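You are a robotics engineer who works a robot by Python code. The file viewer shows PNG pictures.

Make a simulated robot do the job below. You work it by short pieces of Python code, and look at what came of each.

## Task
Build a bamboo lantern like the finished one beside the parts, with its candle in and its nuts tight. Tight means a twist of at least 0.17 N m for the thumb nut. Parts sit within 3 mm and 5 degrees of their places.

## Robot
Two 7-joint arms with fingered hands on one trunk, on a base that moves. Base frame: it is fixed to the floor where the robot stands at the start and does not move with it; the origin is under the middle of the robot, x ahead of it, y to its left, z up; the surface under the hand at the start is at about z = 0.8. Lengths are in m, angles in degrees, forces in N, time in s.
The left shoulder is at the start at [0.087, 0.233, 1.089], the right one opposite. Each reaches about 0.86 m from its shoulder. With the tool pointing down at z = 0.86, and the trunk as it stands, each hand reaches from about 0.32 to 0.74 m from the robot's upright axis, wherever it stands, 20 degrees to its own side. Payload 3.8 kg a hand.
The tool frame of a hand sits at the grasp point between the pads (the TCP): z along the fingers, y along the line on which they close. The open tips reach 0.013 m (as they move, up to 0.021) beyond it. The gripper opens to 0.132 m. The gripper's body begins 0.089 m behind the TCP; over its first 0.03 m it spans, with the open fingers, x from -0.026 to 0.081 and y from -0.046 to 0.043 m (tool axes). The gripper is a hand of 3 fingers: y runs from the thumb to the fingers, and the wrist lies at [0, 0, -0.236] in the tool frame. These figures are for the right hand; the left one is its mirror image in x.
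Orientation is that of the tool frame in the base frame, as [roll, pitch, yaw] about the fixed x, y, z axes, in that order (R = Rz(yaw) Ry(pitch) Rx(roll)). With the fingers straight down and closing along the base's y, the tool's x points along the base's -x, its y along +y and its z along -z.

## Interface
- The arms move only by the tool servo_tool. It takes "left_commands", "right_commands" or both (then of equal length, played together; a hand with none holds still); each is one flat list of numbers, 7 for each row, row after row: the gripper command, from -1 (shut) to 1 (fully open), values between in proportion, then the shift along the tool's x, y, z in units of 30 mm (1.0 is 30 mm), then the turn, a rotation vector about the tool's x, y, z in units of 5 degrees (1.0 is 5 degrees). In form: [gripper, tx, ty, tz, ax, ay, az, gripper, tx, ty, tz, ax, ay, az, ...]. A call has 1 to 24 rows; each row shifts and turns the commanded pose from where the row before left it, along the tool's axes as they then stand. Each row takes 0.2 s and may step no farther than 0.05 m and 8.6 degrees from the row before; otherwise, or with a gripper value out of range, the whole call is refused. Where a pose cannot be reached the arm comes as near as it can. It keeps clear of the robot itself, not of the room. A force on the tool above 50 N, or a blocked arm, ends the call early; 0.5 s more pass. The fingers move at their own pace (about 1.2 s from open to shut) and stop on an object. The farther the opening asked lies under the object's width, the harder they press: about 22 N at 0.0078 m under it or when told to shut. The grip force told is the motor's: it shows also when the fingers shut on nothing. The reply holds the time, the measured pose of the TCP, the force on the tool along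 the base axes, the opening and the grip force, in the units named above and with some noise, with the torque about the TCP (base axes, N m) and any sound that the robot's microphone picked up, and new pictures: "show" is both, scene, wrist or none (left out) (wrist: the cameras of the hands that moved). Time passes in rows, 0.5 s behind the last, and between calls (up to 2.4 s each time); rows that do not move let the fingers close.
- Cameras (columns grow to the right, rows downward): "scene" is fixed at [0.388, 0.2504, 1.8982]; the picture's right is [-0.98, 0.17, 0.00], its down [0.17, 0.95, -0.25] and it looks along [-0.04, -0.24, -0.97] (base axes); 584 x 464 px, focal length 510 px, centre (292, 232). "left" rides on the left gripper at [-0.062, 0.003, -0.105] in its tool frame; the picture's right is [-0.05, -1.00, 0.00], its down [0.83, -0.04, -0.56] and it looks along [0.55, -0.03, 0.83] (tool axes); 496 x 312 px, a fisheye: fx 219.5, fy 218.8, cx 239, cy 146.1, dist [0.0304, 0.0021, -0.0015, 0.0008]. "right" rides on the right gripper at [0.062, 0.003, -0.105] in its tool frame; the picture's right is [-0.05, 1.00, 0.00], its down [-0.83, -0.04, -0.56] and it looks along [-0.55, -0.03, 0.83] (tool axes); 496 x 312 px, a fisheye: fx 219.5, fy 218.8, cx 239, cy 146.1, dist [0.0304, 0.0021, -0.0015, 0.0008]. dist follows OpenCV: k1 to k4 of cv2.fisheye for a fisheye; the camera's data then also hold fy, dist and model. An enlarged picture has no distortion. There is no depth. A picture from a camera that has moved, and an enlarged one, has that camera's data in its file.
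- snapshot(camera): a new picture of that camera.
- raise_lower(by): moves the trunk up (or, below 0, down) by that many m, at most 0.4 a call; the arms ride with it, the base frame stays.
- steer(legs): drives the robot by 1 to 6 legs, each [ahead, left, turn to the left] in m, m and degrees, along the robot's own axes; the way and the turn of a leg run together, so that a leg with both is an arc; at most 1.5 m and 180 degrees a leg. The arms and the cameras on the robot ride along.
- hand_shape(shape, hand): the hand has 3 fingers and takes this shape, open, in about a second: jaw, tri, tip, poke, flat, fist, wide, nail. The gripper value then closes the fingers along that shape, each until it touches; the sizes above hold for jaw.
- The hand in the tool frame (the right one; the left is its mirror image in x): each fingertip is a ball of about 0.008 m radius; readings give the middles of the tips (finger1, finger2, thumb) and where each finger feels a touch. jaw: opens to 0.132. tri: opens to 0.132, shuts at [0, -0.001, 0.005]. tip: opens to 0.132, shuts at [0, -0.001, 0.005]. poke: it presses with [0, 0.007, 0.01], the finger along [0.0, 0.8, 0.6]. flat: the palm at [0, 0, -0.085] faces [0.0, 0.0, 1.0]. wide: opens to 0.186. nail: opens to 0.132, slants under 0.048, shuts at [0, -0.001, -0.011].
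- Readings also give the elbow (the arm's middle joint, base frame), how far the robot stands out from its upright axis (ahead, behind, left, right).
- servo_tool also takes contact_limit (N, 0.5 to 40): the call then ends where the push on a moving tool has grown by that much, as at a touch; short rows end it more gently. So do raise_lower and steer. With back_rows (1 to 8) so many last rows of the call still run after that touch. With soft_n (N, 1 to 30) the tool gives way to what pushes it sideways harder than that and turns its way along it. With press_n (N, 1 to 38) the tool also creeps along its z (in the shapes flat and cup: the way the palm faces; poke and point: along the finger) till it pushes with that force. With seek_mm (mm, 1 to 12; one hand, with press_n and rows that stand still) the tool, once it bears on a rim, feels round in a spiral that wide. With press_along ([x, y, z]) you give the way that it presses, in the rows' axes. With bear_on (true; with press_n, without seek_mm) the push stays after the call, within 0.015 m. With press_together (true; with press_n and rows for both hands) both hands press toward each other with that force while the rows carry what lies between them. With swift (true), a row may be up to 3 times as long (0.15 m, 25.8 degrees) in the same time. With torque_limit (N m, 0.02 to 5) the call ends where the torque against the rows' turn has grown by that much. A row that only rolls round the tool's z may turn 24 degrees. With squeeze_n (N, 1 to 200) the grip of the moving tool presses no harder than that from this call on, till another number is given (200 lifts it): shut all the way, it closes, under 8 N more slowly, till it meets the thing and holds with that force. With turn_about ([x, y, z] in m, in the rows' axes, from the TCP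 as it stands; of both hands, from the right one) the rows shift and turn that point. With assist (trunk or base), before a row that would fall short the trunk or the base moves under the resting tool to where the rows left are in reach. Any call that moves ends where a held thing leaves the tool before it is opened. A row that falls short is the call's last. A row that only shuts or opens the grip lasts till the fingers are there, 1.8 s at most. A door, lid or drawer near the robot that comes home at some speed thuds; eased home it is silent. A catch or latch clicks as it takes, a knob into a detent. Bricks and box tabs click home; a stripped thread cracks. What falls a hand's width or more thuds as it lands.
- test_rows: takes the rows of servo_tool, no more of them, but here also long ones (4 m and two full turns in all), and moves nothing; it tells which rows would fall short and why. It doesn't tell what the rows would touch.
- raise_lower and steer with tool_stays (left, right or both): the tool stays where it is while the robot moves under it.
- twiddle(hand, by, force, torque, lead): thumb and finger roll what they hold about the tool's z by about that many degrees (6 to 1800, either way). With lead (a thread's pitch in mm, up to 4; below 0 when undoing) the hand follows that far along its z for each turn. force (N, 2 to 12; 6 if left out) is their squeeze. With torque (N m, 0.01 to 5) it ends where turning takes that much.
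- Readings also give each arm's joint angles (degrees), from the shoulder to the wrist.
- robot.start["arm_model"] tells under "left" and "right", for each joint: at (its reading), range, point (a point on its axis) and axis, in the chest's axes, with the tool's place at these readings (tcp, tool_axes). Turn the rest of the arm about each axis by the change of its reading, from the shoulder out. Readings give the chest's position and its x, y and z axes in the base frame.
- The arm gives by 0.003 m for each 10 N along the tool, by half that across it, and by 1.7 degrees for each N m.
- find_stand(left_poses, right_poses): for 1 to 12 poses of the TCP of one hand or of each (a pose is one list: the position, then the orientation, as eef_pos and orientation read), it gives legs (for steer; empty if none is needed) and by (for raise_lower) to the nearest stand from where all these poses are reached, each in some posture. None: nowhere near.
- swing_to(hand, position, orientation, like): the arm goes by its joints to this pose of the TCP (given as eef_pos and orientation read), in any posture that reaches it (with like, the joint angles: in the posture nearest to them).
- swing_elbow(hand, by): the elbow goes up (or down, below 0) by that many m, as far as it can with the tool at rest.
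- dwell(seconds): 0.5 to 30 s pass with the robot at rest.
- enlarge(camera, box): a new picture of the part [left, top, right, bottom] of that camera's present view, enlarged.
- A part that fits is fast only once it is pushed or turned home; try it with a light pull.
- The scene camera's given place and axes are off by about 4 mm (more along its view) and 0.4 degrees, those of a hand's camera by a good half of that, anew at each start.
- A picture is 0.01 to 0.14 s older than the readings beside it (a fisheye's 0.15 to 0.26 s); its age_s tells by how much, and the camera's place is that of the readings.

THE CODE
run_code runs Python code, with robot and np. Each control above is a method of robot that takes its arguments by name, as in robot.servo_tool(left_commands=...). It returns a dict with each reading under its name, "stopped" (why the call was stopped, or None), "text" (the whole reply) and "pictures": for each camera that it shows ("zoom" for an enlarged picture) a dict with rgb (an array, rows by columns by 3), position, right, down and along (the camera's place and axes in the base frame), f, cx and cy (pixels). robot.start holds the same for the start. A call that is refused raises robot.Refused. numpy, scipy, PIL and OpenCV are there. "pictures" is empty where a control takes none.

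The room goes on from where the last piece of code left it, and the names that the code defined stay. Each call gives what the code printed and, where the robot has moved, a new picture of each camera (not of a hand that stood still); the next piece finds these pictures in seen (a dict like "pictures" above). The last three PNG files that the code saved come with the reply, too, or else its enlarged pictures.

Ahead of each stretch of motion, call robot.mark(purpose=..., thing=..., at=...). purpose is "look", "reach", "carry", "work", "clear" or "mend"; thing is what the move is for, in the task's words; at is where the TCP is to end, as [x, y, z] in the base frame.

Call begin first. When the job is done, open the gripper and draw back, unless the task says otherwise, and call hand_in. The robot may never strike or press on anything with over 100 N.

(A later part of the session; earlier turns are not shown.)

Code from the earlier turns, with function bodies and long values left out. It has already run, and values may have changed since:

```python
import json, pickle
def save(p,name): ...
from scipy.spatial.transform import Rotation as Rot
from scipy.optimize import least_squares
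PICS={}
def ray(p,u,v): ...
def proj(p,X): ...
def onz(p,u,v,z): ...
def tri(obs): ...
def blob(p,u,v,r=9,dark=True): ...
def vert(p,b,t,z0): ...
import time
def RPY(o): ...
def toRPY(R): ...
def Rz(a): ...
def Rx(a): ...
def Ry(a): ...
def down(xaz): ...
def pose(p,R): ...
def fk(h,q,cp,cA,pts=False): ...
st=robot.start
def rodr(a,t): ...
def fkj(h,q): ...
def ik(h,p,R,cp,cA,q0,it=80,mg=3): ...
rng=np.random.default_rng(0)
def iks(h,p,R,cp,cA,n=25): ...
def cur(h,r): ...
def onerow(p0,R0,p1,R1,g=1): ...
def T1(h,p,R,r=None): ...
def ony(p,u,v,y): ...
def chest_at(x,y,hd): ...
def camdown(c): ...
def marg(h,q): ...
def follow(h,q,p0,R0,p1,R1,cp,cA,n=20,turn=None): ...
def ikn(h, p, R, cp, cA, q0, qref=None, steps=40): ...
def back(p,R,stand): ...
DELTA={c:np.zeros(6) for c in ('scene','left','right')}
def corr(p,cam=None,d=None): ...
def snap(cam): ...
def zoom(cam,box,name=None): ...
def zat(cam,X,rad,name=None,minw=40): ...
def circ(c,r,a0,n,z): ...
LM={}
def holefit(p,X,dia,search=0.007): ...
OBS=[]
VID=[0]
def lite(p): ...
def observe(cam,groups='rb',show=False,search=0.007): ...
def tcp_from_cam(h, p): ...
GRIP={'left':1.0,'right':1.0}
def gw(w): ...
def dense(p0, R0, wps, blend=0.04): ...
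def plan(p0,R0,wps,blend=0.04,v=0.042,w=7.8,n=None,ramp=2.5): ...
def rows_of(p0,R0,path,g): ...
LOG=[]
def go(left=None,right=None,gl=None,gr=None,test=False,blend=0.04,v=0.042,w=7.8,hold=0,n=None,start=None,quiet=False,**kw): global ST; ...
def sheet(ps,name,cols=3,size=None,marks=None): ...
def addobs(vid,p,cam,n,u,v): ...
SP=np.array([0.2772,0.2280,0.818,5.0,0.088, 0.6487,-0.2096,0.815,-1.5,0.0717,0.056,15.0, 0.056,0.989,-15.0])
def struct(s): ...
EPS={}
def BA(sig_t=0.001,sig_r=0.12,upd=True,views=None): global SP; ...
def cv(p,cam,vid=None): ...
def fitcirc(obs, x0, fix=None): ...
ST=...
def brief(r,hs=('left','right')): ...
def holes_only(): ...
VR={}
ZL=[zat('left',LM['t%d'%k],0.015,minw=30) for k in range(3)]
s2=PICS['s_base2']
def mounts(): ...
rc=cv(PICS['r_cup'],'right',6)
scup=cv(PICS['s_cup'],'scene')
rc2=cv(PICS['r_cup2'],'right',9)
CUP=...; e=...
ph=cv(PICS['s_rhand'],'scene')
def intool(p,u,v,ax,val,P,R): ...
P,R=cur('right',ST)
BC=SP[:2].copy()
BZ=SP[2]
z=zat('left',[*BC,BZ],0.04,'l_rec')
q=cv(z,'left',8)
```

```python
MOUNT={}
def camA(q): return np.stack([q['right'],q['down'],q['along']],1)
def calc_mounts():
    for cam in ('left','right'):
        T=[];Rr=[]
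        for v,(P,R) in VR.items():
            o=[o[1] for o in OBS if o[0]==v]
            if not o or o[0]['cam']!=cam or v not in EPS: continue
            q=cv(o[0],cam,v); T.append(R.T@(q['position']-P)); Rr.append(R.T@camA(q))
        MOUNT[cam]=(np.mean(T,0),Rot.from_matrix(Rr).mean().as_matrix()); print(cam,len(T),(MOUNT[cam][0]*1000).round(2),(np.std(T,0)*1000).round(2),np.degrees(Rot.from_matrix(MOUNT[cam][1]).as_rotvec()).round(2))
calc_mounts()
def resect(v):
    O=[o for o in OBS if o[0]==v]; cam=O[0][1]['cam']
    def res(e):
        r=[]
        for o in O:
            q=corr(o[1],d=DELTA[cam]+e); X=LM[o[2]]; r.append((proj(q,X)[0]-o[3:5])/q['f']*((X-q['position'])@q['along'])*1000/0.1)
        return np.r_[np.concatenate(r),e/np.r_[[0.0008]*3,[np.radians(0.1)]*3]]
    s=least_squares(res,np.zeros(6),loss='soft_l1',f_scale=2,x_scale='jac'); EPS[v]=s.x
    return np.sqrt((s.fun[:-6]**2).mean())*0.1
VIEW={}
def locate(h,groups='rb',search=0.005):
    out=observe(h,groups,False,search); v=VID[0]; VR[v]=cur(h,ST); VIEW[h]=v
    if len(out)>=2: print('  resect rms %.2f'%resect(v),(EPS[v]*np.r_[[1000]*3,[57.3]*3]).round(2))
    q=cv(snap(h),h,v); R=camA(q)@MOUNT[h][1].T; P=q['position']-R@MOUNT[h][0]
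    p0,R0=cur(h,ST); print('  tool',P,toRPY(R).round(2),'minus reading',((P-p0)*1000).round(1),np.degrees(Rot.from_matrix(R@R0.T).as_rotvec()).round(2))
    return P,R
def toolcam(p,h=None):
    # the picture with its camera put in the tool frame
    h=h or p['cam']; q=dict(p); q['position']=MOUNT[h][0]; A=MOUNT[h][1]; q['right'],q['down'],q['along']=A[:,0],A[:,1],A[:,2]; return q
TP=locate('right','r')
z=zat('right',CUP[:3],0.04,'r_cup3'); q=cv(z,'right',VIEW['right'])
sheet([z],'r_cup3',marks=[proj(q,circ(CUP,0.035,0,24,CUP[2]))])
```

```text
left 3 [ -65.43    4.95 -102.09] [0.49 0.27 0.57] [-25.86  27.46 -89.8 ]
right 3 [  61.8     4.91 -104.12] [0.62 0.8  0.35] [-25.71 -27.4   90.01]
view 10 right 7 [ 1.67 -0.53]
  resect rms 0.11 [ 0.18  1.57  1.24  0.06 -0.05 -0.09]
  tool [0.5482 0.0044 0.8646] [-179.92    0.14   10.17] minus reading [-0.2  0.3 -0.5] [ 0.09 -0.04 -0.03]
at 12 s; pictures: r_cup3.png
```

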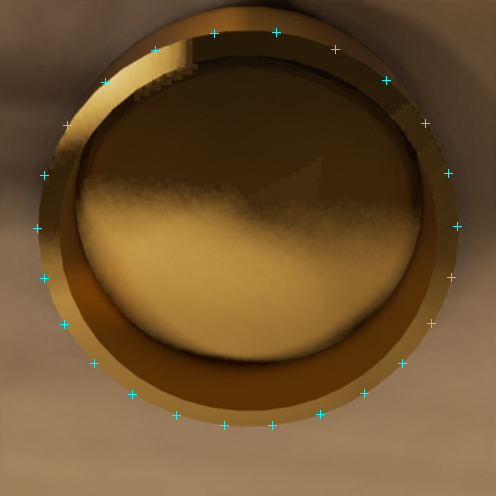

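```python
def grip(h,g,rows=1,**kw):
    global ST
    ST=robot.servo_tool(**{h+'_commands':[float(g),0,0,0,0,0,0]*rows},**kw); GRIP[h]=g; LOG.append(ST['text']); brief(ST,[h]); print('   tips',ST[h+'_fingertips']); return ST
go(right=[([CUP[0],CUP[1],0.8205],down(10))],start={'right':TP},v=0.02)
grip('right',-1,squeeze_n=16)
```

```text
R [0.5458, 0.0037, 0.8224] [180.0, 0.2, 10.2] F [-0.2, -0.2, 0.1] T [0.02, 0.01, 0.0] w 0.0862 gf 0.1 q [100, 81, -76, 110, -87, 80, -20]
   err right [-1.3  0.   1.9] [-0.04  0.2   0.2 ] rows 5
R [0.5458, 0.0037, 0.8226] [-179.9, 0.2, 10.2] F [0.11, 0.04, 0.23] T [-0.05, 0.02, -0.02] w 0.0 gf 15.7 q [100, 81, -76, 110, -87, 80, -20]
   tips [[0.0119, 0.0024, 0.0037], [-0.0121, 0.0026, 0.0043], [0.0004, -0.0052, 0.0029]]
at 18 s; pictures: scene, right
```

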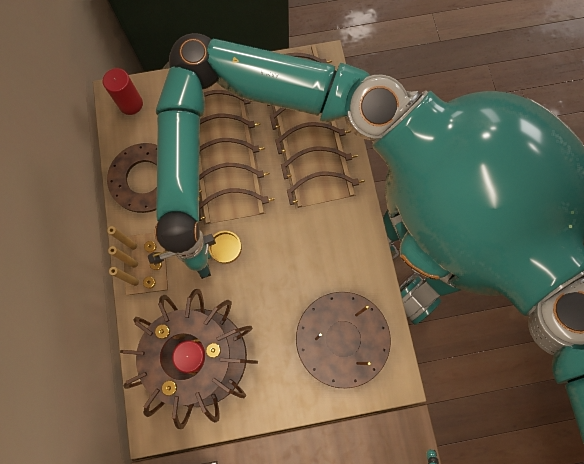

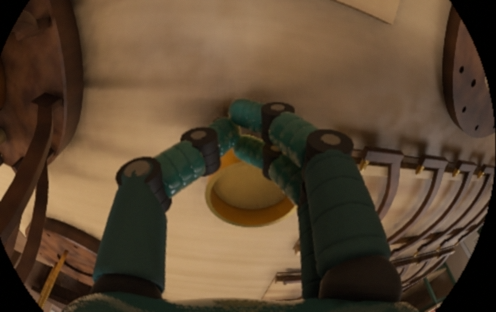

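```python
print(LOG[-2]); print(LOG[-1])
TP=locate('right','rb')
p=zoom('scene',[190,215,260,275],'s_cup2')
p=zoom('right',[170,80,330,240],'r_cup4')
p=zat('left',[0.51,-0.01,0.82],0.08,'l_cup')
```

```text
clock: 13.7
left_eef_pos: [0.2714, 0.4502, 0.9886]
left_orientation: [179.9, -30.0, -90.0]
left_ft_force: [0.6, -0.2, 0.1]
left_torque: [0.02, -0.02, 0.01]
left_gripper_width: 0.132
left_finger_force: 0.0
left_shape: jaw
left_fingertips: [[-0.0121, 0.0737, 0.0049], [0.0124, 0.0737, 0.005], [0.0006, -0.0749, 0.0039]]
left_joint angles: [112.1, 89.1, -71.5, 97.7, -46.5, 91.4, 10.0]
left_elbow: [-0.0252, 0.5803, 1.155]
right_eef_pos: [0.5458, 0.0037, 0.8224]
right_orientation: [180.0, 0.2, 10.2]
right_ft_force: [-0.2, -0.2, 0.1]
right_torque: [0.02, 0.01, 0.0]
right_gripper_width: 0.0862
right_finger_force: 0.1
right_shape: jaw
right_fingertips: [[0.0119, 0.0515, 0.0056], [-0.0125, 0.0519, 0.0051], [0.0, -0.0525, 0.0036]]
right_joint angles: [100.5, 80.7, -75.8, 109.5, -86.6, 80.4, -20.4]
right_elbow: [0.4665, -0.2753, 1.1079]
right joints allow a turn about the tool's z of: [190.0, -150.0]
trunk travel left (down, up): [-0.375, 0.107]
robot x, y, heading: [-0.019, 0.0183, 27.9]
stands out: [0.577, 0.28, 0.574, 0.561]
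chest position: [0.0201, 0.0365, 1.0735]
chest axes: [[0.7895, 0.4151, -0.452], [-0.4654, 0.8851, 0.0], [0.4001, 0.2103, 0.892]]
clock: 17.6
left_eef_pos: [0.2714, 0.4502, 0.9886]
left_orientation: [179.9, -30.0, -90.0]
left_ft_force: [0.7, -1.2, -0.4]
left_mean force: [-0.03, 0.03, 0.03]
left_torque: [-0.01, 0.01, 0.01]
left_gripper_width: 0.132
left_finger_force: 0.1
left_shape: jaw
left_fingertips: [[-0.0121, 0.0737, 0.0049], [0.0124, 0.0737, 0.005], [0.0006, -0.0749, 0.0039]]
left_joint angles: [112.1, 89.1, -71.5, 97.7, -46.5, 91.4, 10.0]
left_elbow: [-0.0252, 0.5803, 1.155]
right_eef_pos: [0.5458, 0.0037, 0.8226]
right_orientation: [-179.9, 0.2, 10.2]
right_ft_force: [1.0, -0.5, 1.8]
right_mean force: [0.11, 0.04, 0.23]
right_torque: [-0.05, 0.02, -0.02]
right_gripper_width: 0.0
right_finger_force: 15.7
right_shape: jaw
right_fingertips: [[0.0119, 0.0024, 0.0037], [-0.0121, 0.0026, 0.0043], [0.0004, -0.0052, 0.0029]]
right_joint angles: [100.5, 80.7, -75.8, 109.5, -86.6, 80.4, -20.4]
right_elbow: [0.4665, -0.2753, 1.1079]
right joints allow a turn about the tool's z of: [190.0, -150.0]
trunk travel left (down, up): [-0.375, 0.107]
robot x, y, heading: [-0.019, 0.0183, 27.9]
stands out: [0.577, 0.28, 0.574, 0.561]
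chest position: [0.0201, 0.0365, 1.0735]
chest axes: [[0.7895, 0.4151, -0.452], [-0.4654, 0.8851, 0.0], [0.4001, 0.2103, 0.892]]
view 11 right 8 [ 0.29 -1.18]
  resect rms 0.14 [-0.58  0.37  0.44  0.12 -0.08 -0.01]
  tool [0.5466 0.0045 0.8215] [-179.95    0.1    10.21] minus reading [ 0.8  0.8 -1.1] [-0.03 -0.1   0.01]
at 18 s; pictures: s_cup2.png, r_cup4.png, l_cup.png
```

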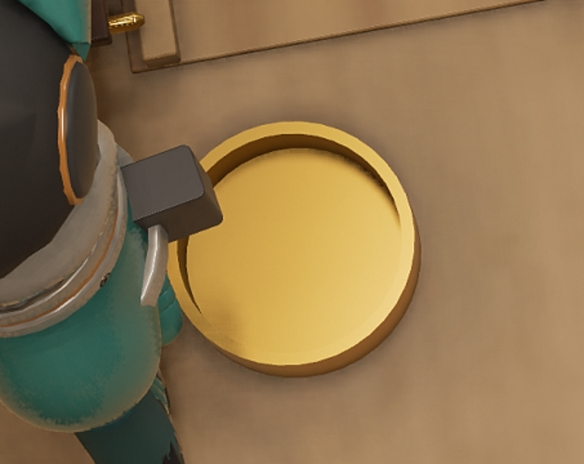

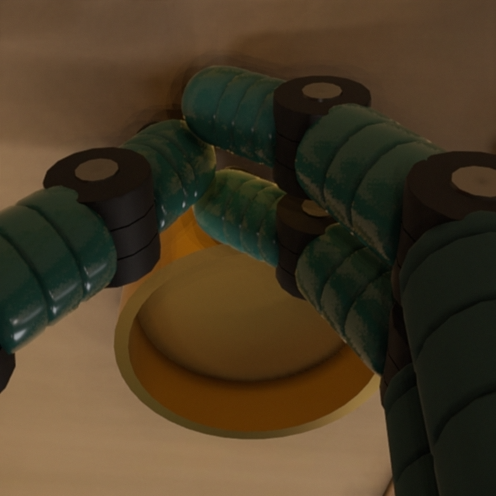

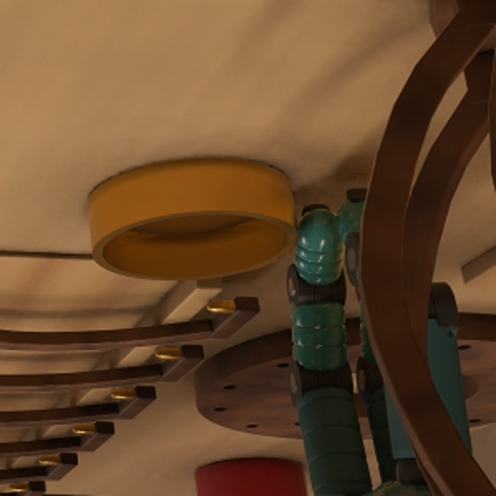

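```python
a=cv(PICS['s_cup2'],'scene'); b=cv(PICS['r_cup4'],'right',11)
CUP,e=fitcirc([(a,[(290,122),(414,245),(290,365),(372,157),(212,332)]),(b,[(113,338),(270,438),(160,410),(350,417)])],[0.49,-0.02,0.82,0.035]); print(CUP,e)
P,R=TP; print('in tool',R.T@(CUP[:3]-P))
print('board corners',onz(a,133,72,0.803),onz(a,540,0,0.803))
```

```text
[ 0.4951 -0.0149  0.8207  0.0344] 1.43
in tool [-0.0541  0.01    0.0008]
board corners [ 0.5337 -0.0771  0.803 ] [ 0.4148 -0.0768  0.803 ]
at 18 s; pictures: none, as the robot has not moved
```

```python
robot.mark(purpose='mend',thing='candle cup',at=[0.4951,-0.0149,0.8165])
P,R=TP
go(right=[(P+[0.002,0,0.03],R),([CUP[0],CUP[1],0.85],down(41))],gr=gw(0.088),start={'right':TP},v=0.025,blend=0.015)
```

```text
R [0.4949, -0.016, 0.8499] [-179.9, 0.1, 41.0] F [-0.1, -0.3, -0.1] T [0.02, -0.01, 0.02] w 0.0844 gf 0.2 q [102, 87, -74, 123, -85, 82, -44]
   err right [-0.2 -1.1 -0.1] [ 0.01  0.14 -0.  ] rows 8
at 20 s; pictures: scene, right
```

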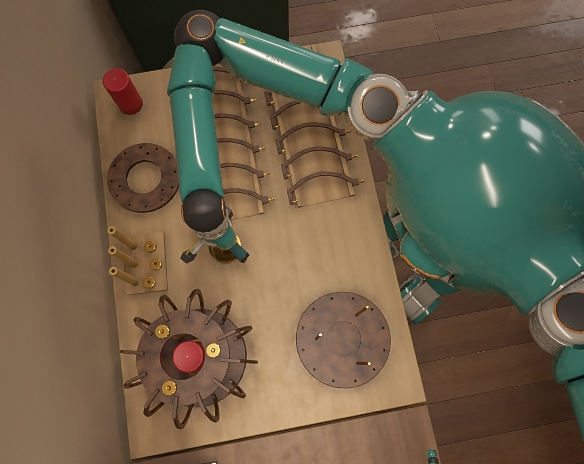

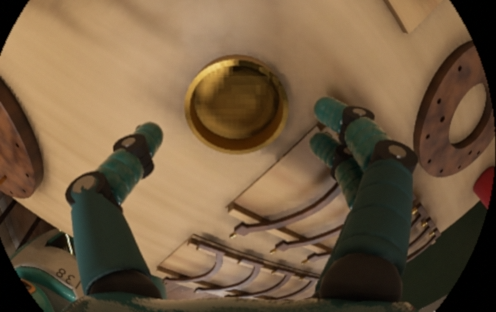

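```python
TP=locate('right','rb')
z=zat('right',CUP[:3],0.045,'r_cup3'); q=cv(z,'right',VIEW['right'])
sheet([z],'r_cup3',marks=[proj(q,circ(CUP,0.035,0,24,0.8202))])
```

```text
view 12 right 8 [0.03 1.14]
  resect rms 0.21 [ 0.97  0.98 -0.53  0.15  0.02 -0.06]
  tool [ 0.495  -0.0157  0.849 ] [179.97  -0.2   40.92] minus reading [ 0.1  0.3 -0.9] [ 0.1  -0.31 -0.08]
at 20 s; pictures: r_cup3.png
```

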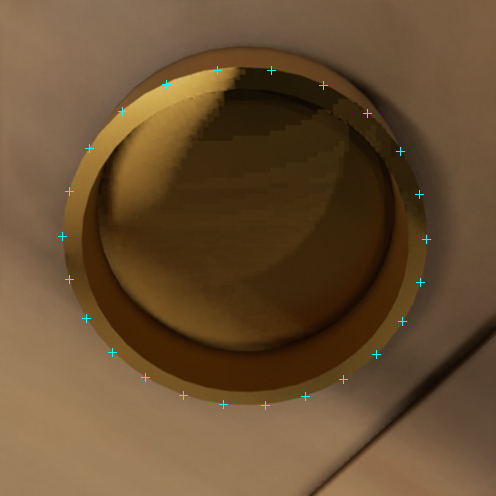

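```python
def ballmarks(q,c,r=0.008,n=16):
    d=np.array(c)-q['position']; d/=np.linalg.norm(d); a=np.cross(d,[0.3,0.5,0.8]); a/=np.linalg.norm(a); b=np.cross(d,a)
    return proj(q,[np.array(c)+r*(np.cos(t)*a+np.sin(t)*b) for t in np.linspace(0,6.283,n,endpoint=False)])
ST=robot.dwell(seconds=0.5); tips=ST['right_fingertips']; print(tips,ST['right_gripper_width'])
z1=zoom('right',[115,105,185,175]); z2=zoom('right',[295,90,375,170])
sheet([z1,z2],'a',marks=[ballmarks(toolcam(z1),tips[2]),np.vstack([ballmarks(toolcam(z2),t) for t in tips[:2]])])
```

```text
[[0.0117, 0.0513, 0.0046], [-0.0119, 0.0522, 0.0052], [0.0, -0.0535, 0.0044]] 0.0844
at 20 s; pictures: scene, a.png
```

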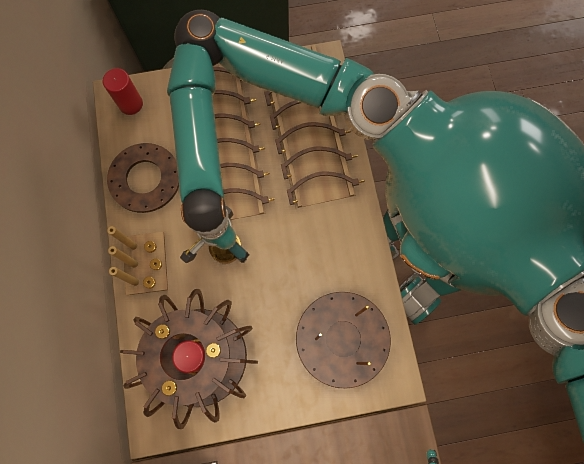

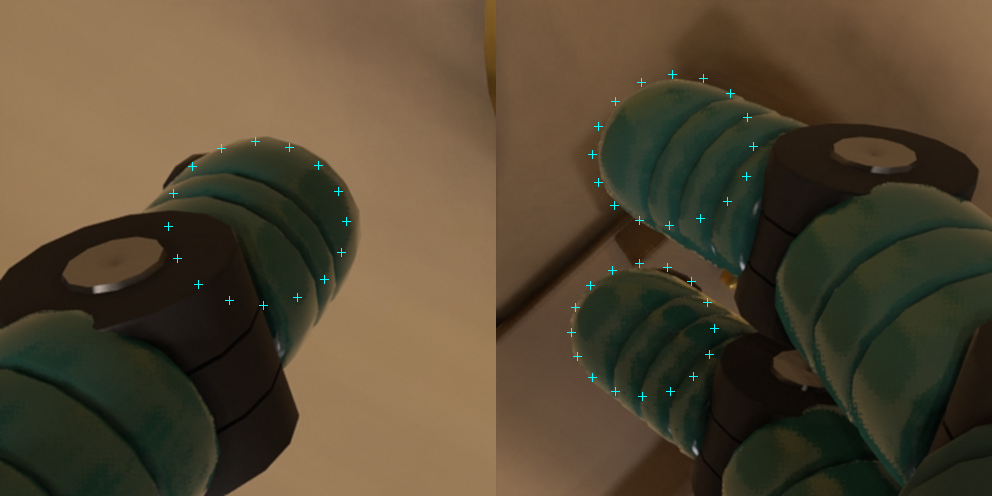

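```python
go(right=[([CUP[0],CUP[1],0.8160],down(41))],start={'right':TP},v=0.02)
grip('right',gw(0.066),rows=2,squeeze_n=12)
```

```text
R [0.4951, -0.0142, 0.817] [179.7, 0.5, 40.8] F [0.5, -0.2, -0.5] T [-0.05, 0.0, 0.02] w 0.0844 gf 0.1 q [98, 85, -75, 122, -89, 79, -43]
   err right [-0.   0.7  1. ] [-0.55  0.18 -0.2 ] rows 4
R [0.4953, -0.0144, 0.8172] [179.8, 0.4, 40.8] F [0.12, 0.18, -0.11] T [0.02, -0.02, 0.01] w 0.0653 gf 0.1 q [98, 85, -75, 122, -89, 79, -43]
   ! None ['right_touch: [[0.0111, 0.0329, 0.0049], [-0.0091, 0.0337, 0.0051], [0.0012, -0.0347, 0.004]]']
   tips [[0.0111, 0.04, 0.0052], [-0.0121, 0.0406, 0.0058], [0.0003, -0.0423, 0.0035]]
at 23 s; pictures: scene, right
```

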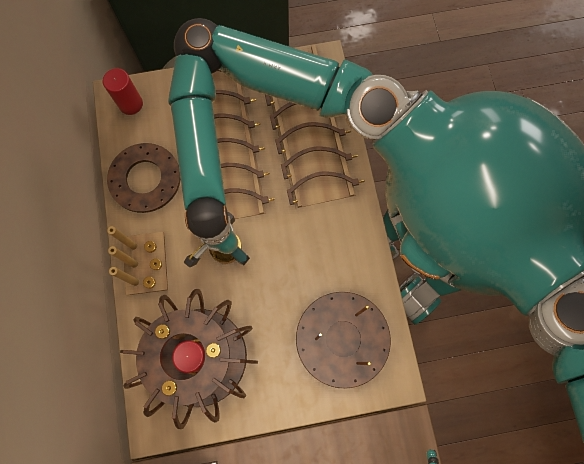

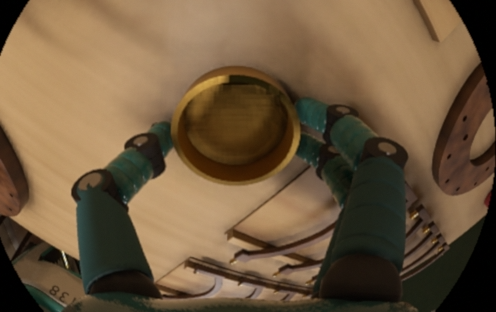

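```python
grip('right',gw(0.0618),rows=1)
```

```text
R [0.4953, -0.0145, 0.8169] [179.8, 0.4, 40.8] F [-0.28, 0.39, -0.36] T [-0.02, 0.01, 0.05] w 0.0628 gf 4.8 q [98, 85, -75, 122, -89, 79, -43]
   ! None ['right_touch: [[0.0112, 0.0336, 0.0051], [-0.0101, 0.0328, 0.0046], [0.001, -0.0333, 0.0038]]']
   tips [[0.0111, 0.04, 0.0052], [-0.0121, 0.0393, 0.0052], [-0.0004, -0.0413, 0.0044]]
at 24 s; pictures: scene
```

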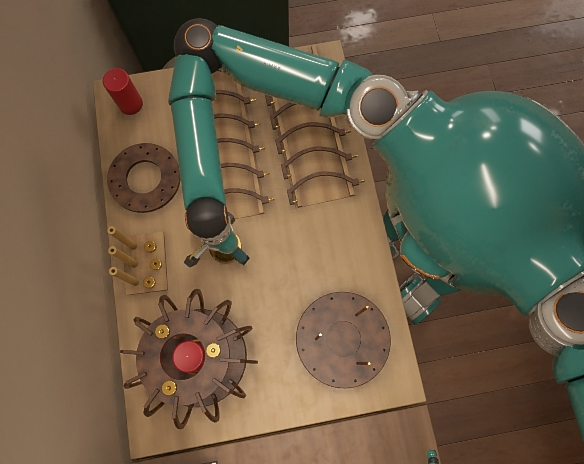

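```python
def cupmarks(z,c): 
    q=toolcam(z); return proj(q,circ(c,0.035,0,24,c[2]))
z1=zoom('right',[160,55,315,200])
robot.mark(purpose='carry',thing='candle cup',at=[BC[0],BC[1],0.835])
P,R=cur('right',ST)
go(right=[(P+[0,0,0.035],R)],v=0.015,hold=2)
z2=zoom('right',[160,55,315,200])
sheet([z1,z2],'a',marks=[cupmarks(z1,[0,0,-0.004]),cupmarks(z2,[0,0,-0.004])])
```

```text
R [0.4946, -0.0146, 0.852] [179.8, 0.4, 40.8] F [-0.42, -0.03, -2.31] T [0.02, 0.0, -0.01] w 0.063 gf 4.9 q [102, 87, -74, 122, -84, 82, -44]
   ! None ['right_touch: [[0.0107, 0.0332, 0.0042], [-0.0101, 0.0324, 0.0054], [0.0006, -0.0358, 0.0028]]']
   err right [-0.7 -0.1  0.1] [0. 0. 0.] rows 7
at 25 s; pictures: scene, right, a.png
```

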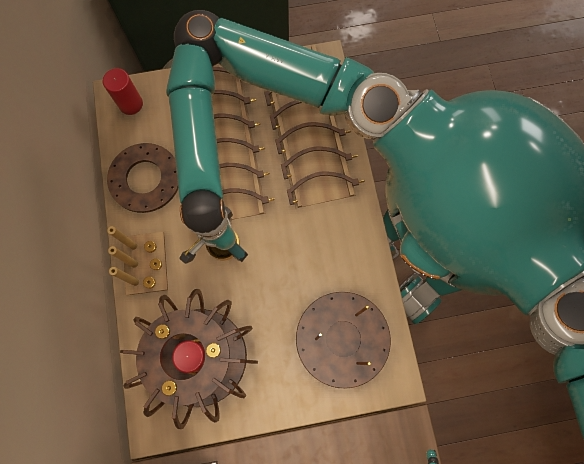

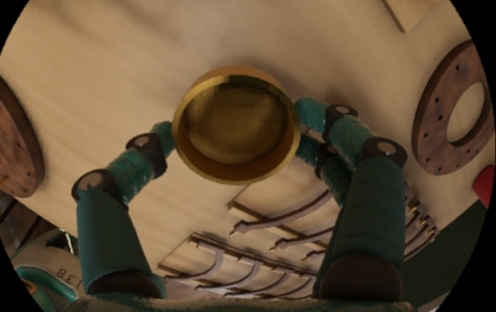

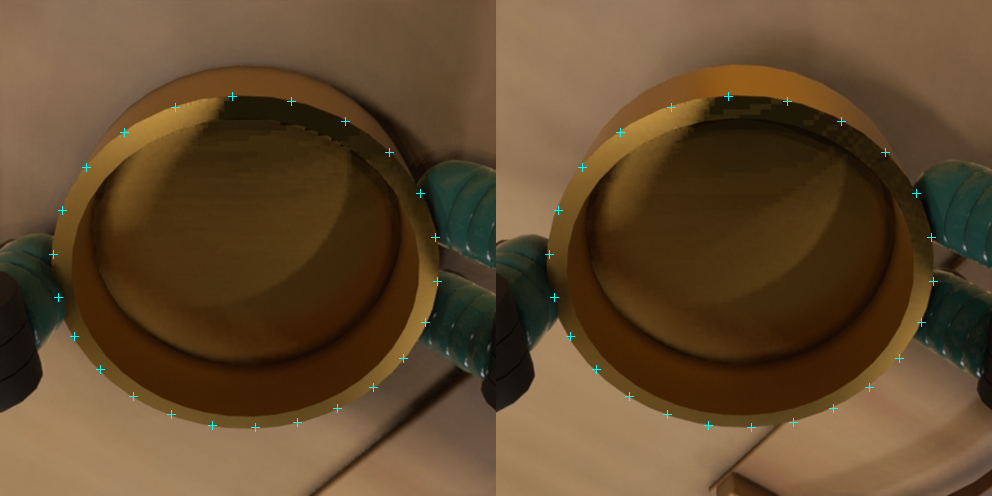

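```python
W=[([0.43,0.05,1.025],down(41)),([BC[0],BC[1],1.025],down(41))]
if go(right=W,test=True,blend=0.08,v=0.035): go(right=W,blend=0.08,v=0.035)
```

```text
14 rows: ['every row is in reach']
R [0.2836, 0.2236, 1.0254] [179.9, -0.1, 41.3] F [-0.2, -0.3, -1.8] T [0.02, 0.0, 0.0] w 0.063 gf 4.3 q [137, 39, -69, 105, -64, 96, -4]
   ! None ['right_touch: [[0.011, 0.0344, 0.0054], [-0.0097, 0.0328, 0.0063], [0.0012, -0.0338, 0.0038]]']
   err right [ 0.4 -1.3  0.4] [-0.01 -0.14  0.3 ] rows 14
at 29 s; pictures: scene, right
```

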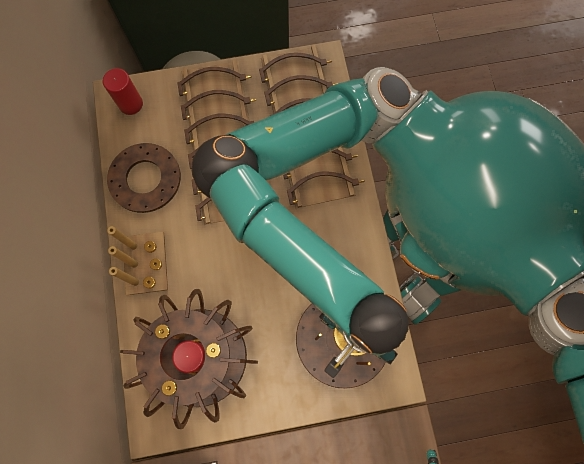

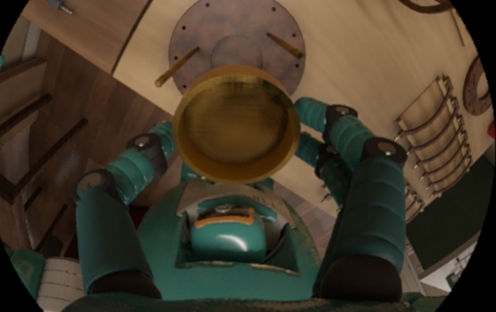

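```python
TP=locate('right','b')
z2=zoom('right',[160,55,315,200])
sheet([z2],'a',marks=[cupmarks(z2,[0,0,-0.004])])
```

```text
view 13 right 8 [0.7  0.94]
  resect rms 0.16 [ 0.36  0.23  0.3  -0.13  0.01 -0.03]
  tool [0.2834 0.2233 1.0255] [179.82  -0.02  41.31] minus reading [-0.2 -0.3  0.1] [-0.11  0.    0.01]
at 29 s; pictures: a.png
```

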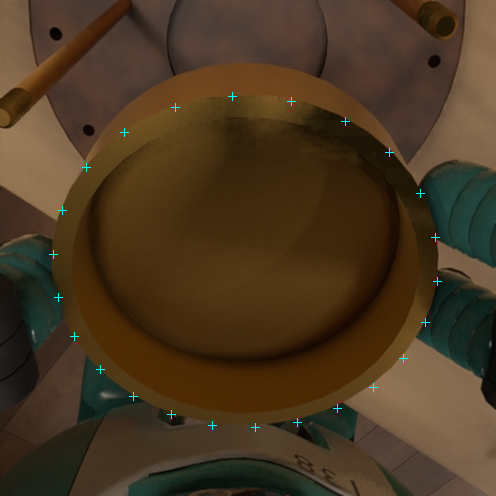

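```python
go(right=[([BC[0],BC[1],0.91],down(41))],start={'right':TP},v=0.025)
if np.linalg.norm(ST['right_ft_force'][:2])<2:
    P,R=cur('right',ST); go(right=[(P+[0,0,-0.058],R)],v=0.01,contact_limit=3)
```

```text
R [0.2815, 0.2259, 0.9084] [180.0, -0.1, 40.9] F [-0.7, 0.6, -1.6] T [0.01, 0.02, 0.02] w 0.063 gf 4.3 q [127, 36, -77, 112, -77, 86, 1]
   ! None ['right_touch: [[0.0107, 0.0338, 0.0047], [-0.0097, 0.0328, 0.0054], [0.0008, -0.0335, 0.0039]]']
   err right [-1.7  1.  -1.6] [ 0.07 -0.08 -0.1 ] rows 7
R [0.2821, 0.2265, 0.8512] [180.0, -0.1, 40.9] F [0.5, 0.3, -1.5] T [0.02, 0.0, 0.01] w 0.063 gf 4.5 q [122, 34, -83, 113, -84, 81, 2]
   ! None ['right_touch: [[0.0109, 0.0342, 0.0056], [-0.0099, 0.0332, 0.0059], [0.0013, -0.0346, 0.0041]]']
   err right [0.6 0.6 0.8] [0. 0. 0.] rows 8
at 33 s; pictures: scene, right
```

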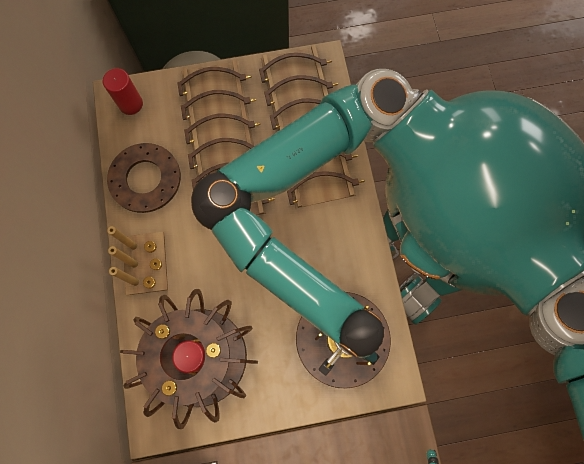

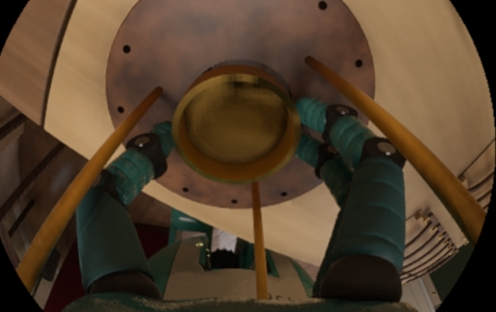

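```python
TP=locate('right','b')
z2=zoom('right',[160,45,315,200]); zl=zat('left',[*BC,0.9],0.11)
P,R=TP; cc=P+R@np.array([0.0002,0,-0.004]); print('cup centre minus base',(cc[:2]-BC)*1000)
sheet([z2,zl],'a',marks=[cupmarks(z2,[0,0,-0.004]),None])
```

```text
view 14 right 9 [ 0.4  -0.24]
  resect rms 0.11 [-0.41  0.04  0.65  0.01 -0.04  0.06]
  tool [0.282  0.2269 0.851 ] [179.91  -0.07  40.79] minus reading [-0.1  0.4 -0.2] [-0.09 -0.03 -0.11]
cup centre minus base [-1.1109  2.1522]
at 33 s; pictures: a.png
```

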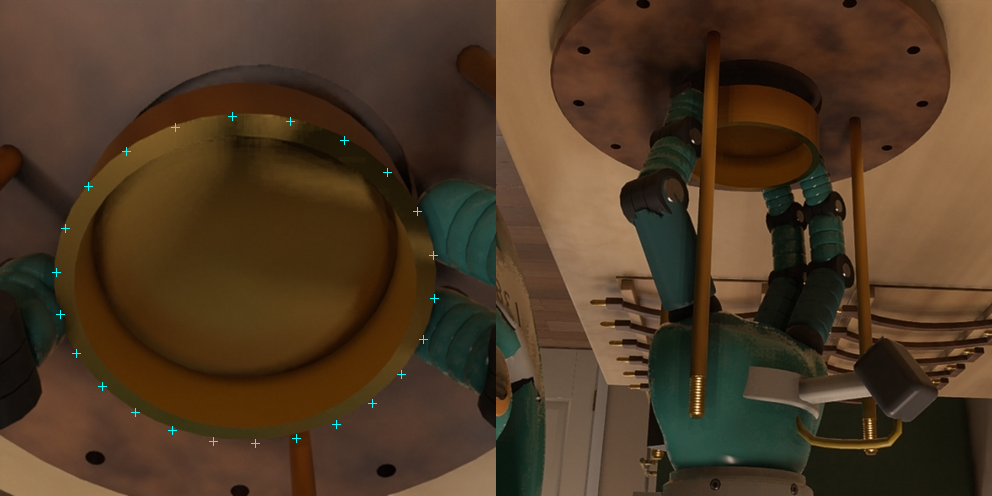

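```python
def aimtips(h,t):
    tx=robot.test_rows(**{h+'_commands':[float(GRIP[h])]+[float(a)/0.03 for a in t]+[0,0,0]})['text']
    l=[l for l in tx.split('\n') if 'fingertips' in l][0]; return np.array(json.loads(l.split(': ')[1]))
for t in ([0,0,0],[0,0,0],[0,0,-1.0],[1.0,0,0]): print(t,aimtips('right',t).tolist())
P,R=cur('right',ST); print((np.array(ST['right_fingertips'])@R.T+P).round(4).tolist(), -R[:,2], R[:,0])
```

```text
[0, 0, 0] [[0.317, 0.203, 0.845], [0.299, 0.188, 0.845], [0.255, 0.257, 0.848]]
[0, 0, 0] [[0.317, 0.203, 0.845], [0.299, 0.188, 0.845], [0.255, 0.257, 0.848]]
[0, 0, -1.0] [[0.318, 0.199, 1.845], [0.299, 0.184, 1.845], [0.256, 0.253, 1.848]]
[1.0, 0, 0] [[1.074, 0.856, 0.847], [1.056, 0.842, 0.847], [1.012, 0.91, 0.85]]
[[0.3169, 0.2042, 0.8444], [0.2986, 0.1892, 0.8449], [0.2548, 0.2575, 0.8468]] [-0.0013 -0.0011  1.    ] [0.7559 0.6547 0.0017]
at 33 s; pictures: scene
```

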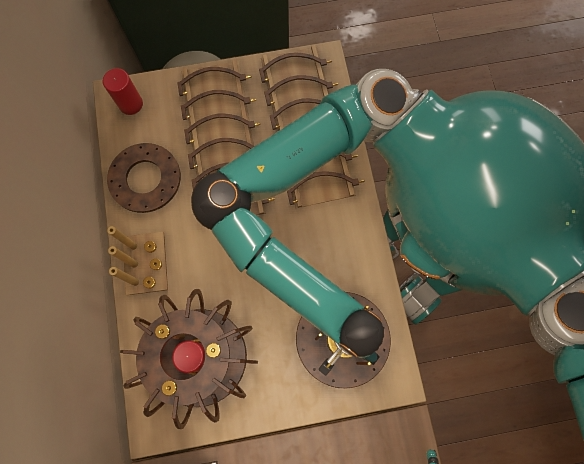

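```python
def aim(h,npos=8):
    o=aimtips(h,[0,0,0]).mean(0)
    z=(o-aimtips(h,[0,0,-2.0]).mean(0))/2; x=(aimtips(h,[2.0,0,0]).mean(0)-o)/2
    A=np.stack([x,np.cross(z,x),z],1); U,_,Vt=np.linalg.svd(A); R=U@Vt
    acc=[]
    for k in range(npos):
        t=rng.uniform(-0.002,0.002,3); a=[[0,0,0],[36,0,0],[0,36,0],[0,0,36]][k%4]
        tx=robot.test_rows(**{h+'_commands':[float(GRIP[h])]+[float(c)/0.03 for c in t]+[float(c) for c in a]})['text']
        l=[l for l in tx.split('\n') if 'fingertips' in l][0]; acc.append(np.array(json.loads(l.split(': ')[1])).mean(0)-R@t)
    return np.mean(acc,0),R
t0=time.time(); A=aim('right'); print(A[0],toRPY(A[1]),time.time()-t0); A=aim('right'); print(A[0],toRPY(A[1]))
go(right=[(A[0]+[0.0011,-0.0021,-0.006],down(41)),(A[0]+[0.0011,-0.0021,-0.0165],down(41))],start={'right':A},v=0.004,blend=0.002,contact_limit=2.5)
```

```text
Traceback (most recent call last):
  File "code48", line 12, in <module>
    t0=time.time(); A=aim('right'); print(A[0],toRPY(A[1]),time.time()-t0); A=aim('right'); print(A[0],toRPY(A[1]))
                      ~~~^^^^^^^^^
  File "code48", line 4, in aim
    z=(o-aimtips(h,[0,0,-2.0]).mean(0))/2; x=(aimtips(h,[2.0,0,0]).mean(0)-o)/2
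         ~~~~~~~^^^^^^^^^^^^^^
  File "code47", line 3, in aimtips
    tx=robot.test_rows(**{h+'_commands':[float(GRIP[h])]+[float(a)/0.03 for a in t]+[0,0,0]})['text']
       ~~~~~~~~~~~~~~~^^^^^^^^^^^^^^^^^^^^^^^^^^^^^^^^^^^^^^^^^^^^^^^^^^^^^^^^^^^^^^^^^^^^^^^
Refused: -66.66666666666667 is not a number from -50 to 50
at 33 s; pictures: scene
```

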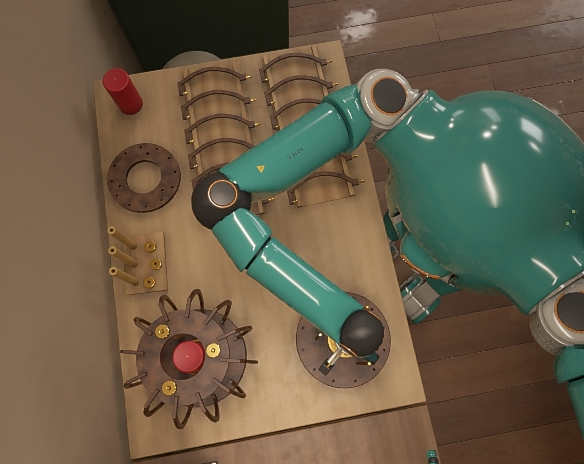

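```python
def aim(h,npos=8):
    o=aimtips(h,[0,0,0]).mean(0)
    z=(o-aimtips(h,[0,0,-1.4]).mean(0))/1.4; x=(aimtips(h,[1.4,0,0]).mean(0)-o)/1.4
    A=np.stack([x,np.cross(z,x),z],1); U,_,Vt=np.linalg.svd(A); R=U@Vt
    acc=[]
    for k in range(npos):
        t=rng.uniform(-0.002,0.002,3); a=[[0,0,0],[36,0,0],[0,36,0],[0,0,36]][k%4]
        tx=robot.test_rows(**{h+'_commands':[float(GRIP[h])]+[float(c)/0.03 for c in t]+[float(c) for c in a]})['text']
        l=[l for l in tx.split('\n') if 'fingertips' in l][0]; acc.append(np.array(json.loads(l.split(': ')[1])).mean(0)-R@t)
    return np.mean(acc,0),R
t0=time.time(); A=aim('right'); print(A[0],toRPY(A[1]),time.time()-t0); A=aim('right'); print(A[0],toRPY(A[1]))
assert np.linalg.norm(A[0]-TP[0])<0.003
go(right=[(A[0]+[0.0011,-0.0021,-0.006],down(41)),(A[0]+[0.0011,-0.0021,-0.0165],down(41))],start={'right':A},v=0.004,blend=0.002,contact_limit=2.5)
```

```text
[0.2821 0.2256 0.8517] [-179.7902   -0.1001   40.7996] 5.053100824356079
[0.2822 0.2257 0.8517] [-179.7902   -0.1001   40.7996]
R [0.2832, 0.2248, 0.837] [179.9, -0.1, 40.9] F [-0.8, -0.4, -2.9] T [-0.04, -0.02, -0.02] w 0.063 gf 4.5 q [121, 34, -84, 114, -86, 80, 2]
   ! stopped in row 7 (right hand): the force on the tool changed by as much as was asked; the commanded pose now lies on the row's line, as far along as the tool got ['right_touch: [[0.0113, 0.0345, 0.0052], [-0.01, 0.0328, 0.0056], [0.0, -0.0343, 0.0038]]', "stopped in row 7 (right hand): the force on the tool changed by as much as was asked; the commanded pose now lies on the row's line, as far along as the tool got"]
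   err right [-0.1  1.2  1.8] [-0.01 -0.14 -0.1 ] rows 7
at 35 s; pictures: scene, right
```

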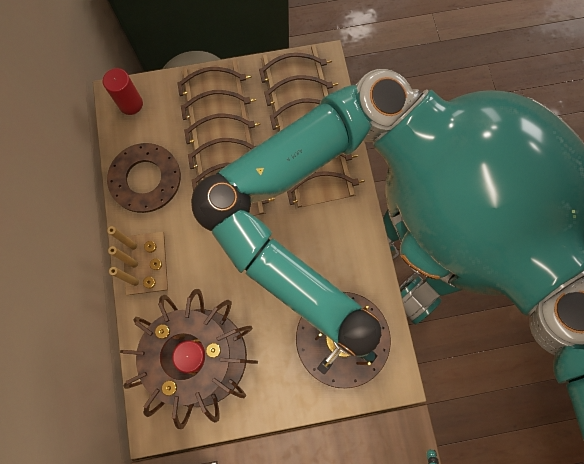

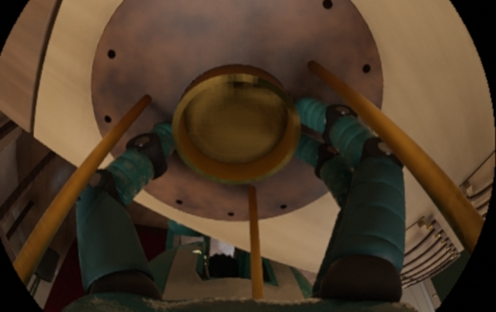

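```python
TP=locate('right','b')
P,R=TP; cc=P+R@np.array([0.0002,0,-0.004]); print('cup centre minus base',(cc[:2]-BC)*1000,cc[2])
z2=zoom('right',[160,45,315,200]); zl=zat('left',[*BC,0.83],0.045)
sheet([z2,zl],'a',marks=[np.vstack([cupmarks(z2,[0,0,-0.004]),proj(cv(z2,'right',VIEW['right']),circ(BC,0.0362,0,24,BZ))]),proj(cv(zl,'left',8),circ(BC,0.0362,0,24,BZ))])
```

```text
view 15 right 9 [ 0.71 -0.88]
  resect rms 0.08 [-1.25 -0.09  0.82  0.02  0.03 -0.01]
  tool [0.2836 0.2248 0.8363] [179.82  -0.04  40.8 ] minus reading [ 0.4  0.  -0.7] [-0.1  -0.01 -0.1 ]
cup centre minus base [0.4562 0.0641] 0.8403029675766602
at 35 s; pictures: a.png
```

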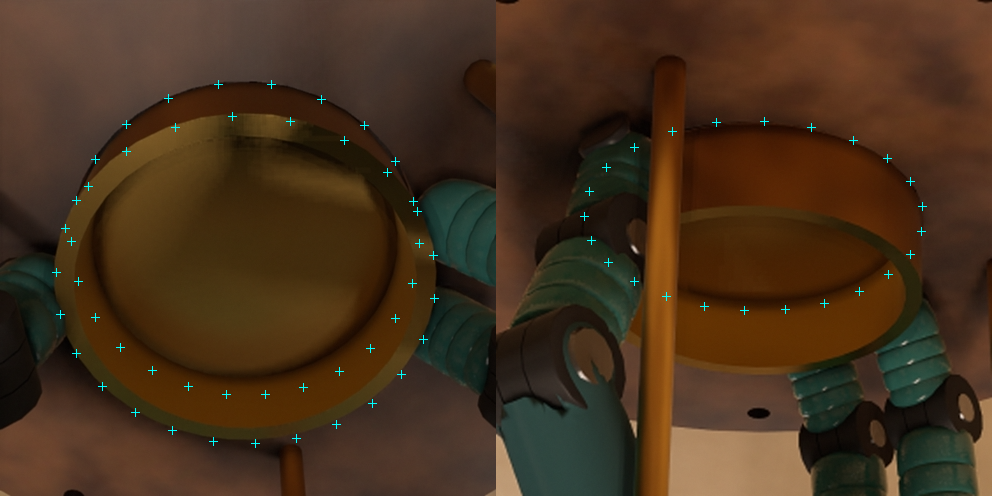

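```python
robot.mark(purpose='clear',thing='candle cup',at=[BC[0],BC[1],1.02])
grip('right',gw(0.077))
zl=zat('left',[*BC,0.83],0.045); z2=zoom('right',[160,45,315,200])
sheet([z2,zl],'a',marks=[proj(cv(z2,'right',VIEW['right']),circ(BC,0.035,0,24,BZ+0.014)),proj(cv(zl,'left',8),circ(BC,0.035,0,24,BZ+0.014))])
sc_c=cv(PICS['s_candle'],'scene'); rt=cv(PICS['r_thumb'],'right',3)
print('wick base',tri([(sc_c,196,166),(rt,359,253)]),'tip',tri([(sc_c,189,154),(rt,357,259)]))
print('candle top',fitcirc([(sc_c,[(110,168),(284,160),(200,88),(193,245)]),(rt,[(333,247),(387,254),(360,268),(360,236)])],[0.66,-0.4,0.905,0.029]))
print('candle bottom',fitcirc([(sc_c,[(377,318),(300,398),(355,378),(250,387)])],[0.66,-0.4,0.802,0.029],{2:0.802}))
```

```text
R [0.2834, 0.2232, 0.8365] [180.0, -0.1, 40.9] F [-0.1, 0.0, -0.26] T [-0.03, -0.03, 0.0] w 0.0767 gf 0.1 q [121, 34, -84, 114, -86, 80, 2]
   tips [[0.0116, 0.0464, 0.0068], [-0.0123, 0.0465, 0.0058], [0.0, -0.0471, 0.0047]]
wick base (array([ 0.6641, -0.4026,  0.9085]), [0.0001, 0.0001]) tip (array([ 0.6639, -0.4024,  0.9157]), [0.0003, 0.0003])
candle top (array([ 0.6635, -0.4011,  0.9091,  0.029 ]), np.float64(1.39))
candle bottom (array([ 0.6627, -0.4003,  0.802 ,  0.0275]), np.float64(0.7))
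at 37 s; pictures: scene, right, a.png
```

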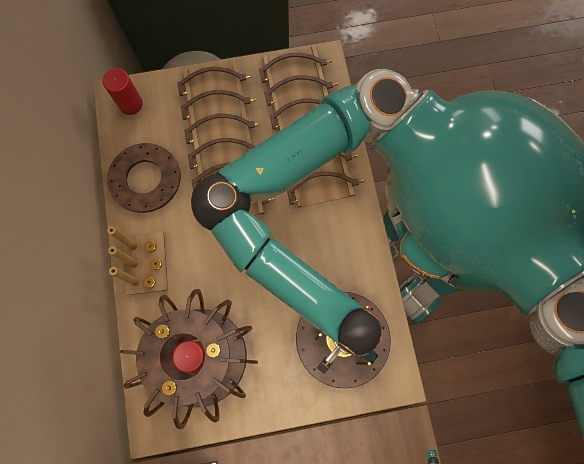

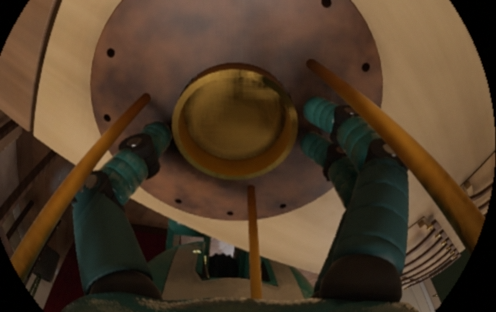

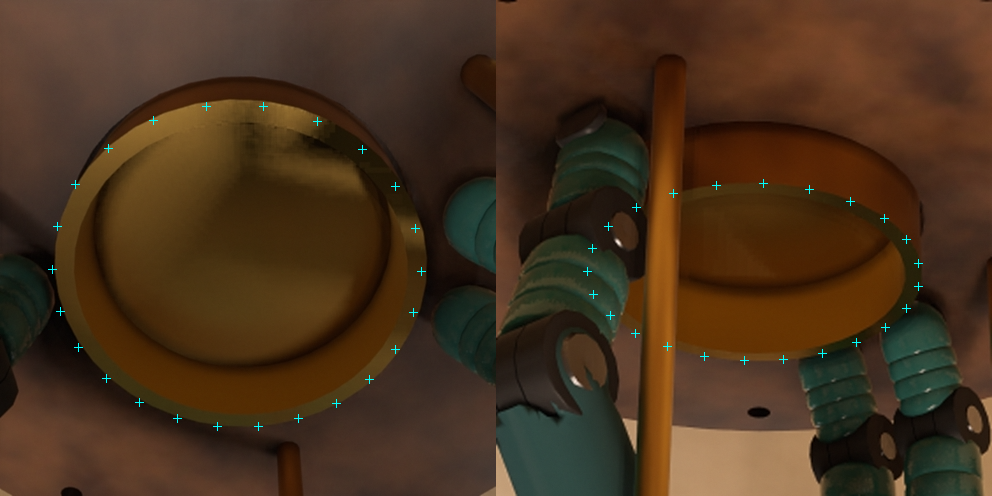

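```python
CAN=np.array([0.6637,-0.4016,0.909])
A=aim('right',4)
W=[(A[0]*[1,1,0]+[0,0,1.04],down(41)),([CAN[0],CAN[1],1.0],down(-45)),([CAN[0],CAN[1],0.95],down(-45))]
if go(right=W,test=True,blend=[0.03,0.04],start={'right':A}):
    robot.mark(purpose='reach',thing='candle',at=[CAN[0],CAN[1],0.893])
    go(right=W,blend=[0.03,0.04],start={'right':A},v=0.046)
```

```text
26 rows: ['every row is in reach']
R [0.6627, -0.4028, 0.9492] [179.9, -0.1, -44.9] F [-0.2, -0.1, -0.6] T [0.03, 0.02, -0.01] w 0.0767 gf 0.0 q [101, 110, -80, 62, -73, 92, -41]
   err right [-1.  -1.2 -0.8] [-0.14 -0.    0.1 ] rows 24
at 42 s; pictures: scene, right
```

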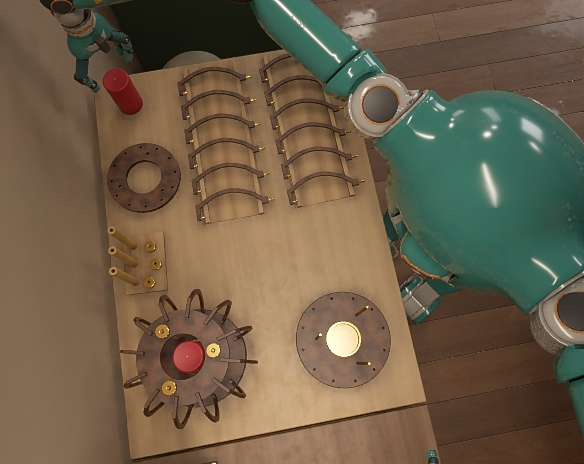

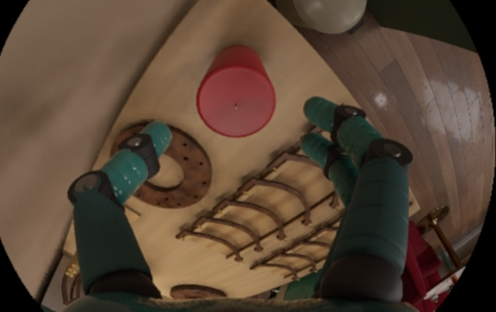

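```python
_=observe('scene','rb',False,0.004)
for i,(x0,y0) in enumerate([(170,55),(170,130),(250,40),(260,120)]):
    zoom('scene',[x0,y0,x0+110,y0+100],'s_ribs%d'%i)
zoom('scene',[100,218,180,298],'s_rack')
TP=locate('right','r')
z=zat('right',CAN,0.04,'r_can'); q=cv(z,'right',VIEW['right'])
sheet([z],'a',marks=[np.vstack([proj(q,circ(CAN,0.029,0,24,0.907)),proj(q,CAN)])])
```

```text
view 16 scene 27 [-0.01 -0.01]
view 17 right 9 [ 0.48 -1.96]
  resect rms 0.05 [-0.07  0.97 -0.25 -0.05 -0.08  0.03]
  tool [ 0.6624 -0.4022  0.9497] [179.79  -0.14 -45.02] minus reading [-0.3  0.6  0.5] [-0.1   0.05 -0.12]
at 42 s; pictures: s_rack.png, r_can.png, a.png
```

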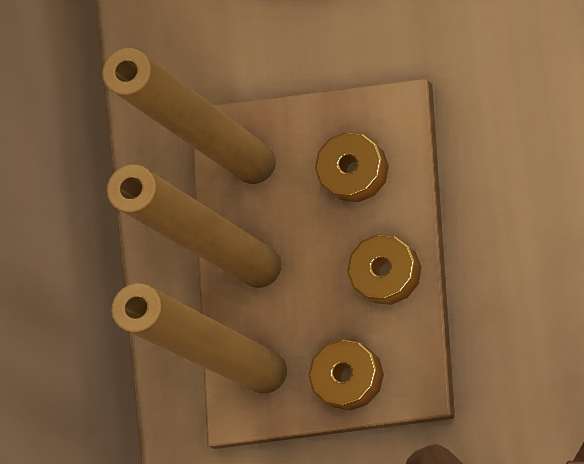

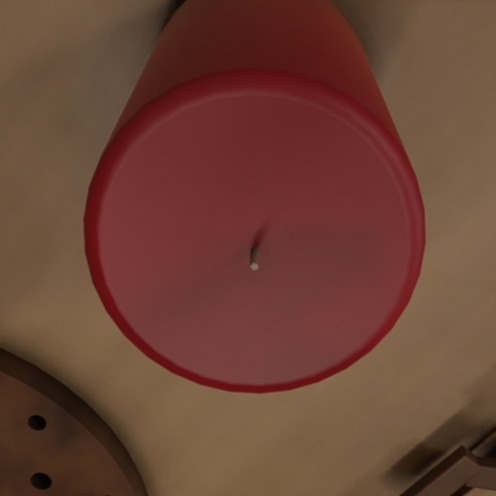

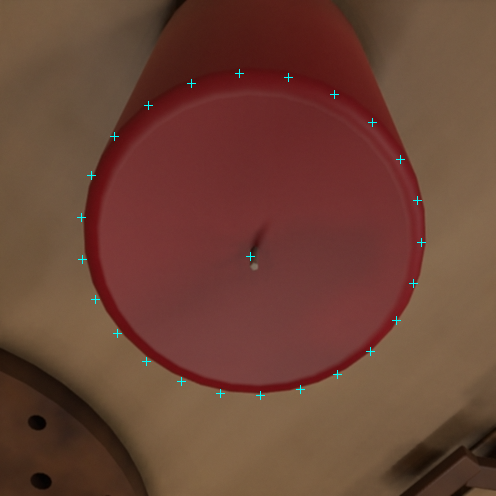

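```python
sc_c=cv(PICS['s_candle'],'scene'); rt=cv(PICS['r_thumb'],'right',3)
X,e=tri([(sc_c,189.5,154.5),(rt,357.5,259.5),(q,254.5,267)]); print(X,e); CAN[:2]=X[:2]
def goto(h,wps,true=None,g=None,**kw):
    # plan from the arm's own aim; 'true' (measured pose) shifts the targets by the arm's present error
    A=aim(h,4 if true is None else 8)
    if true is not None:
        d=A[0]-true[0]; print('  aim-true',(d*1000).round(1),np.degrees(Rot.from_matrix(A[1]@true[1].T).as_rotvec()).round(2)); wps=[(np.array(p)+d,R) for p,R in wps]
    return go(**{h:wps,'g'+h[0]:g},start={h:A},**kw)
def close2(h,ws,**kw):
    global ST
    ST=robot.servo_tool(**{h+'_commands':sum([[gw(w),0,0,0,0,0,0] for w in ws],[])},**kw); GRIP[h]=gw(ws[-1]); LOG.append(ST['text']); brief(ST,[h]); print('   tips',ST[h+'_fingertips'])
goto('right',[([CAN[0],CAN[1],0.893],down(-45))],true=TP,v=0.022)
close2('right',[0.054,0.0485],squeeze_n=12)
```

```text
[ 0.664  -0.4023  0.9158] [0.0003, 0.0008, 0.0005]
  aim-true [1.  0.6 0.3] [ 0.22 -0.04 -0.05]
R [0.6652, -0.4022, 0.8923] [179.9, -0.2, -44.9] F [-0.2, -0.7, 0.3] T [-0.01, 0.02, 0.01] w 0.0767 gf 0.0 q [95, 109, -84, 65, -68, 82, -41]
   err right [ 0.2 -0.6 -1. ] [-0.21 -0.07  0.1 ] rows 5
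R [0.6653, -0.4021, 0.8923] [179.9, -0.2, -44.9] F [0.1, 0.25, -0.21] T [0.0, 0.02, 0.02] w 0.0512 gf 9.9 q [95, 109, -84, 65, -68, 82, -41]
   ! None ['right_touch: [[0.0088, 0.0281, 0.005], [-0.0103, 0.0277, 0.0051], [0.0002, -0.0281, 0.0043]]']
   tips [[0.0117, 0.034, 0.0048], [-0.0116, 0.0334, 0.0052], [0.0001, -0.0329, 0.0041]]
at 45 s; pictures: scene, right
```

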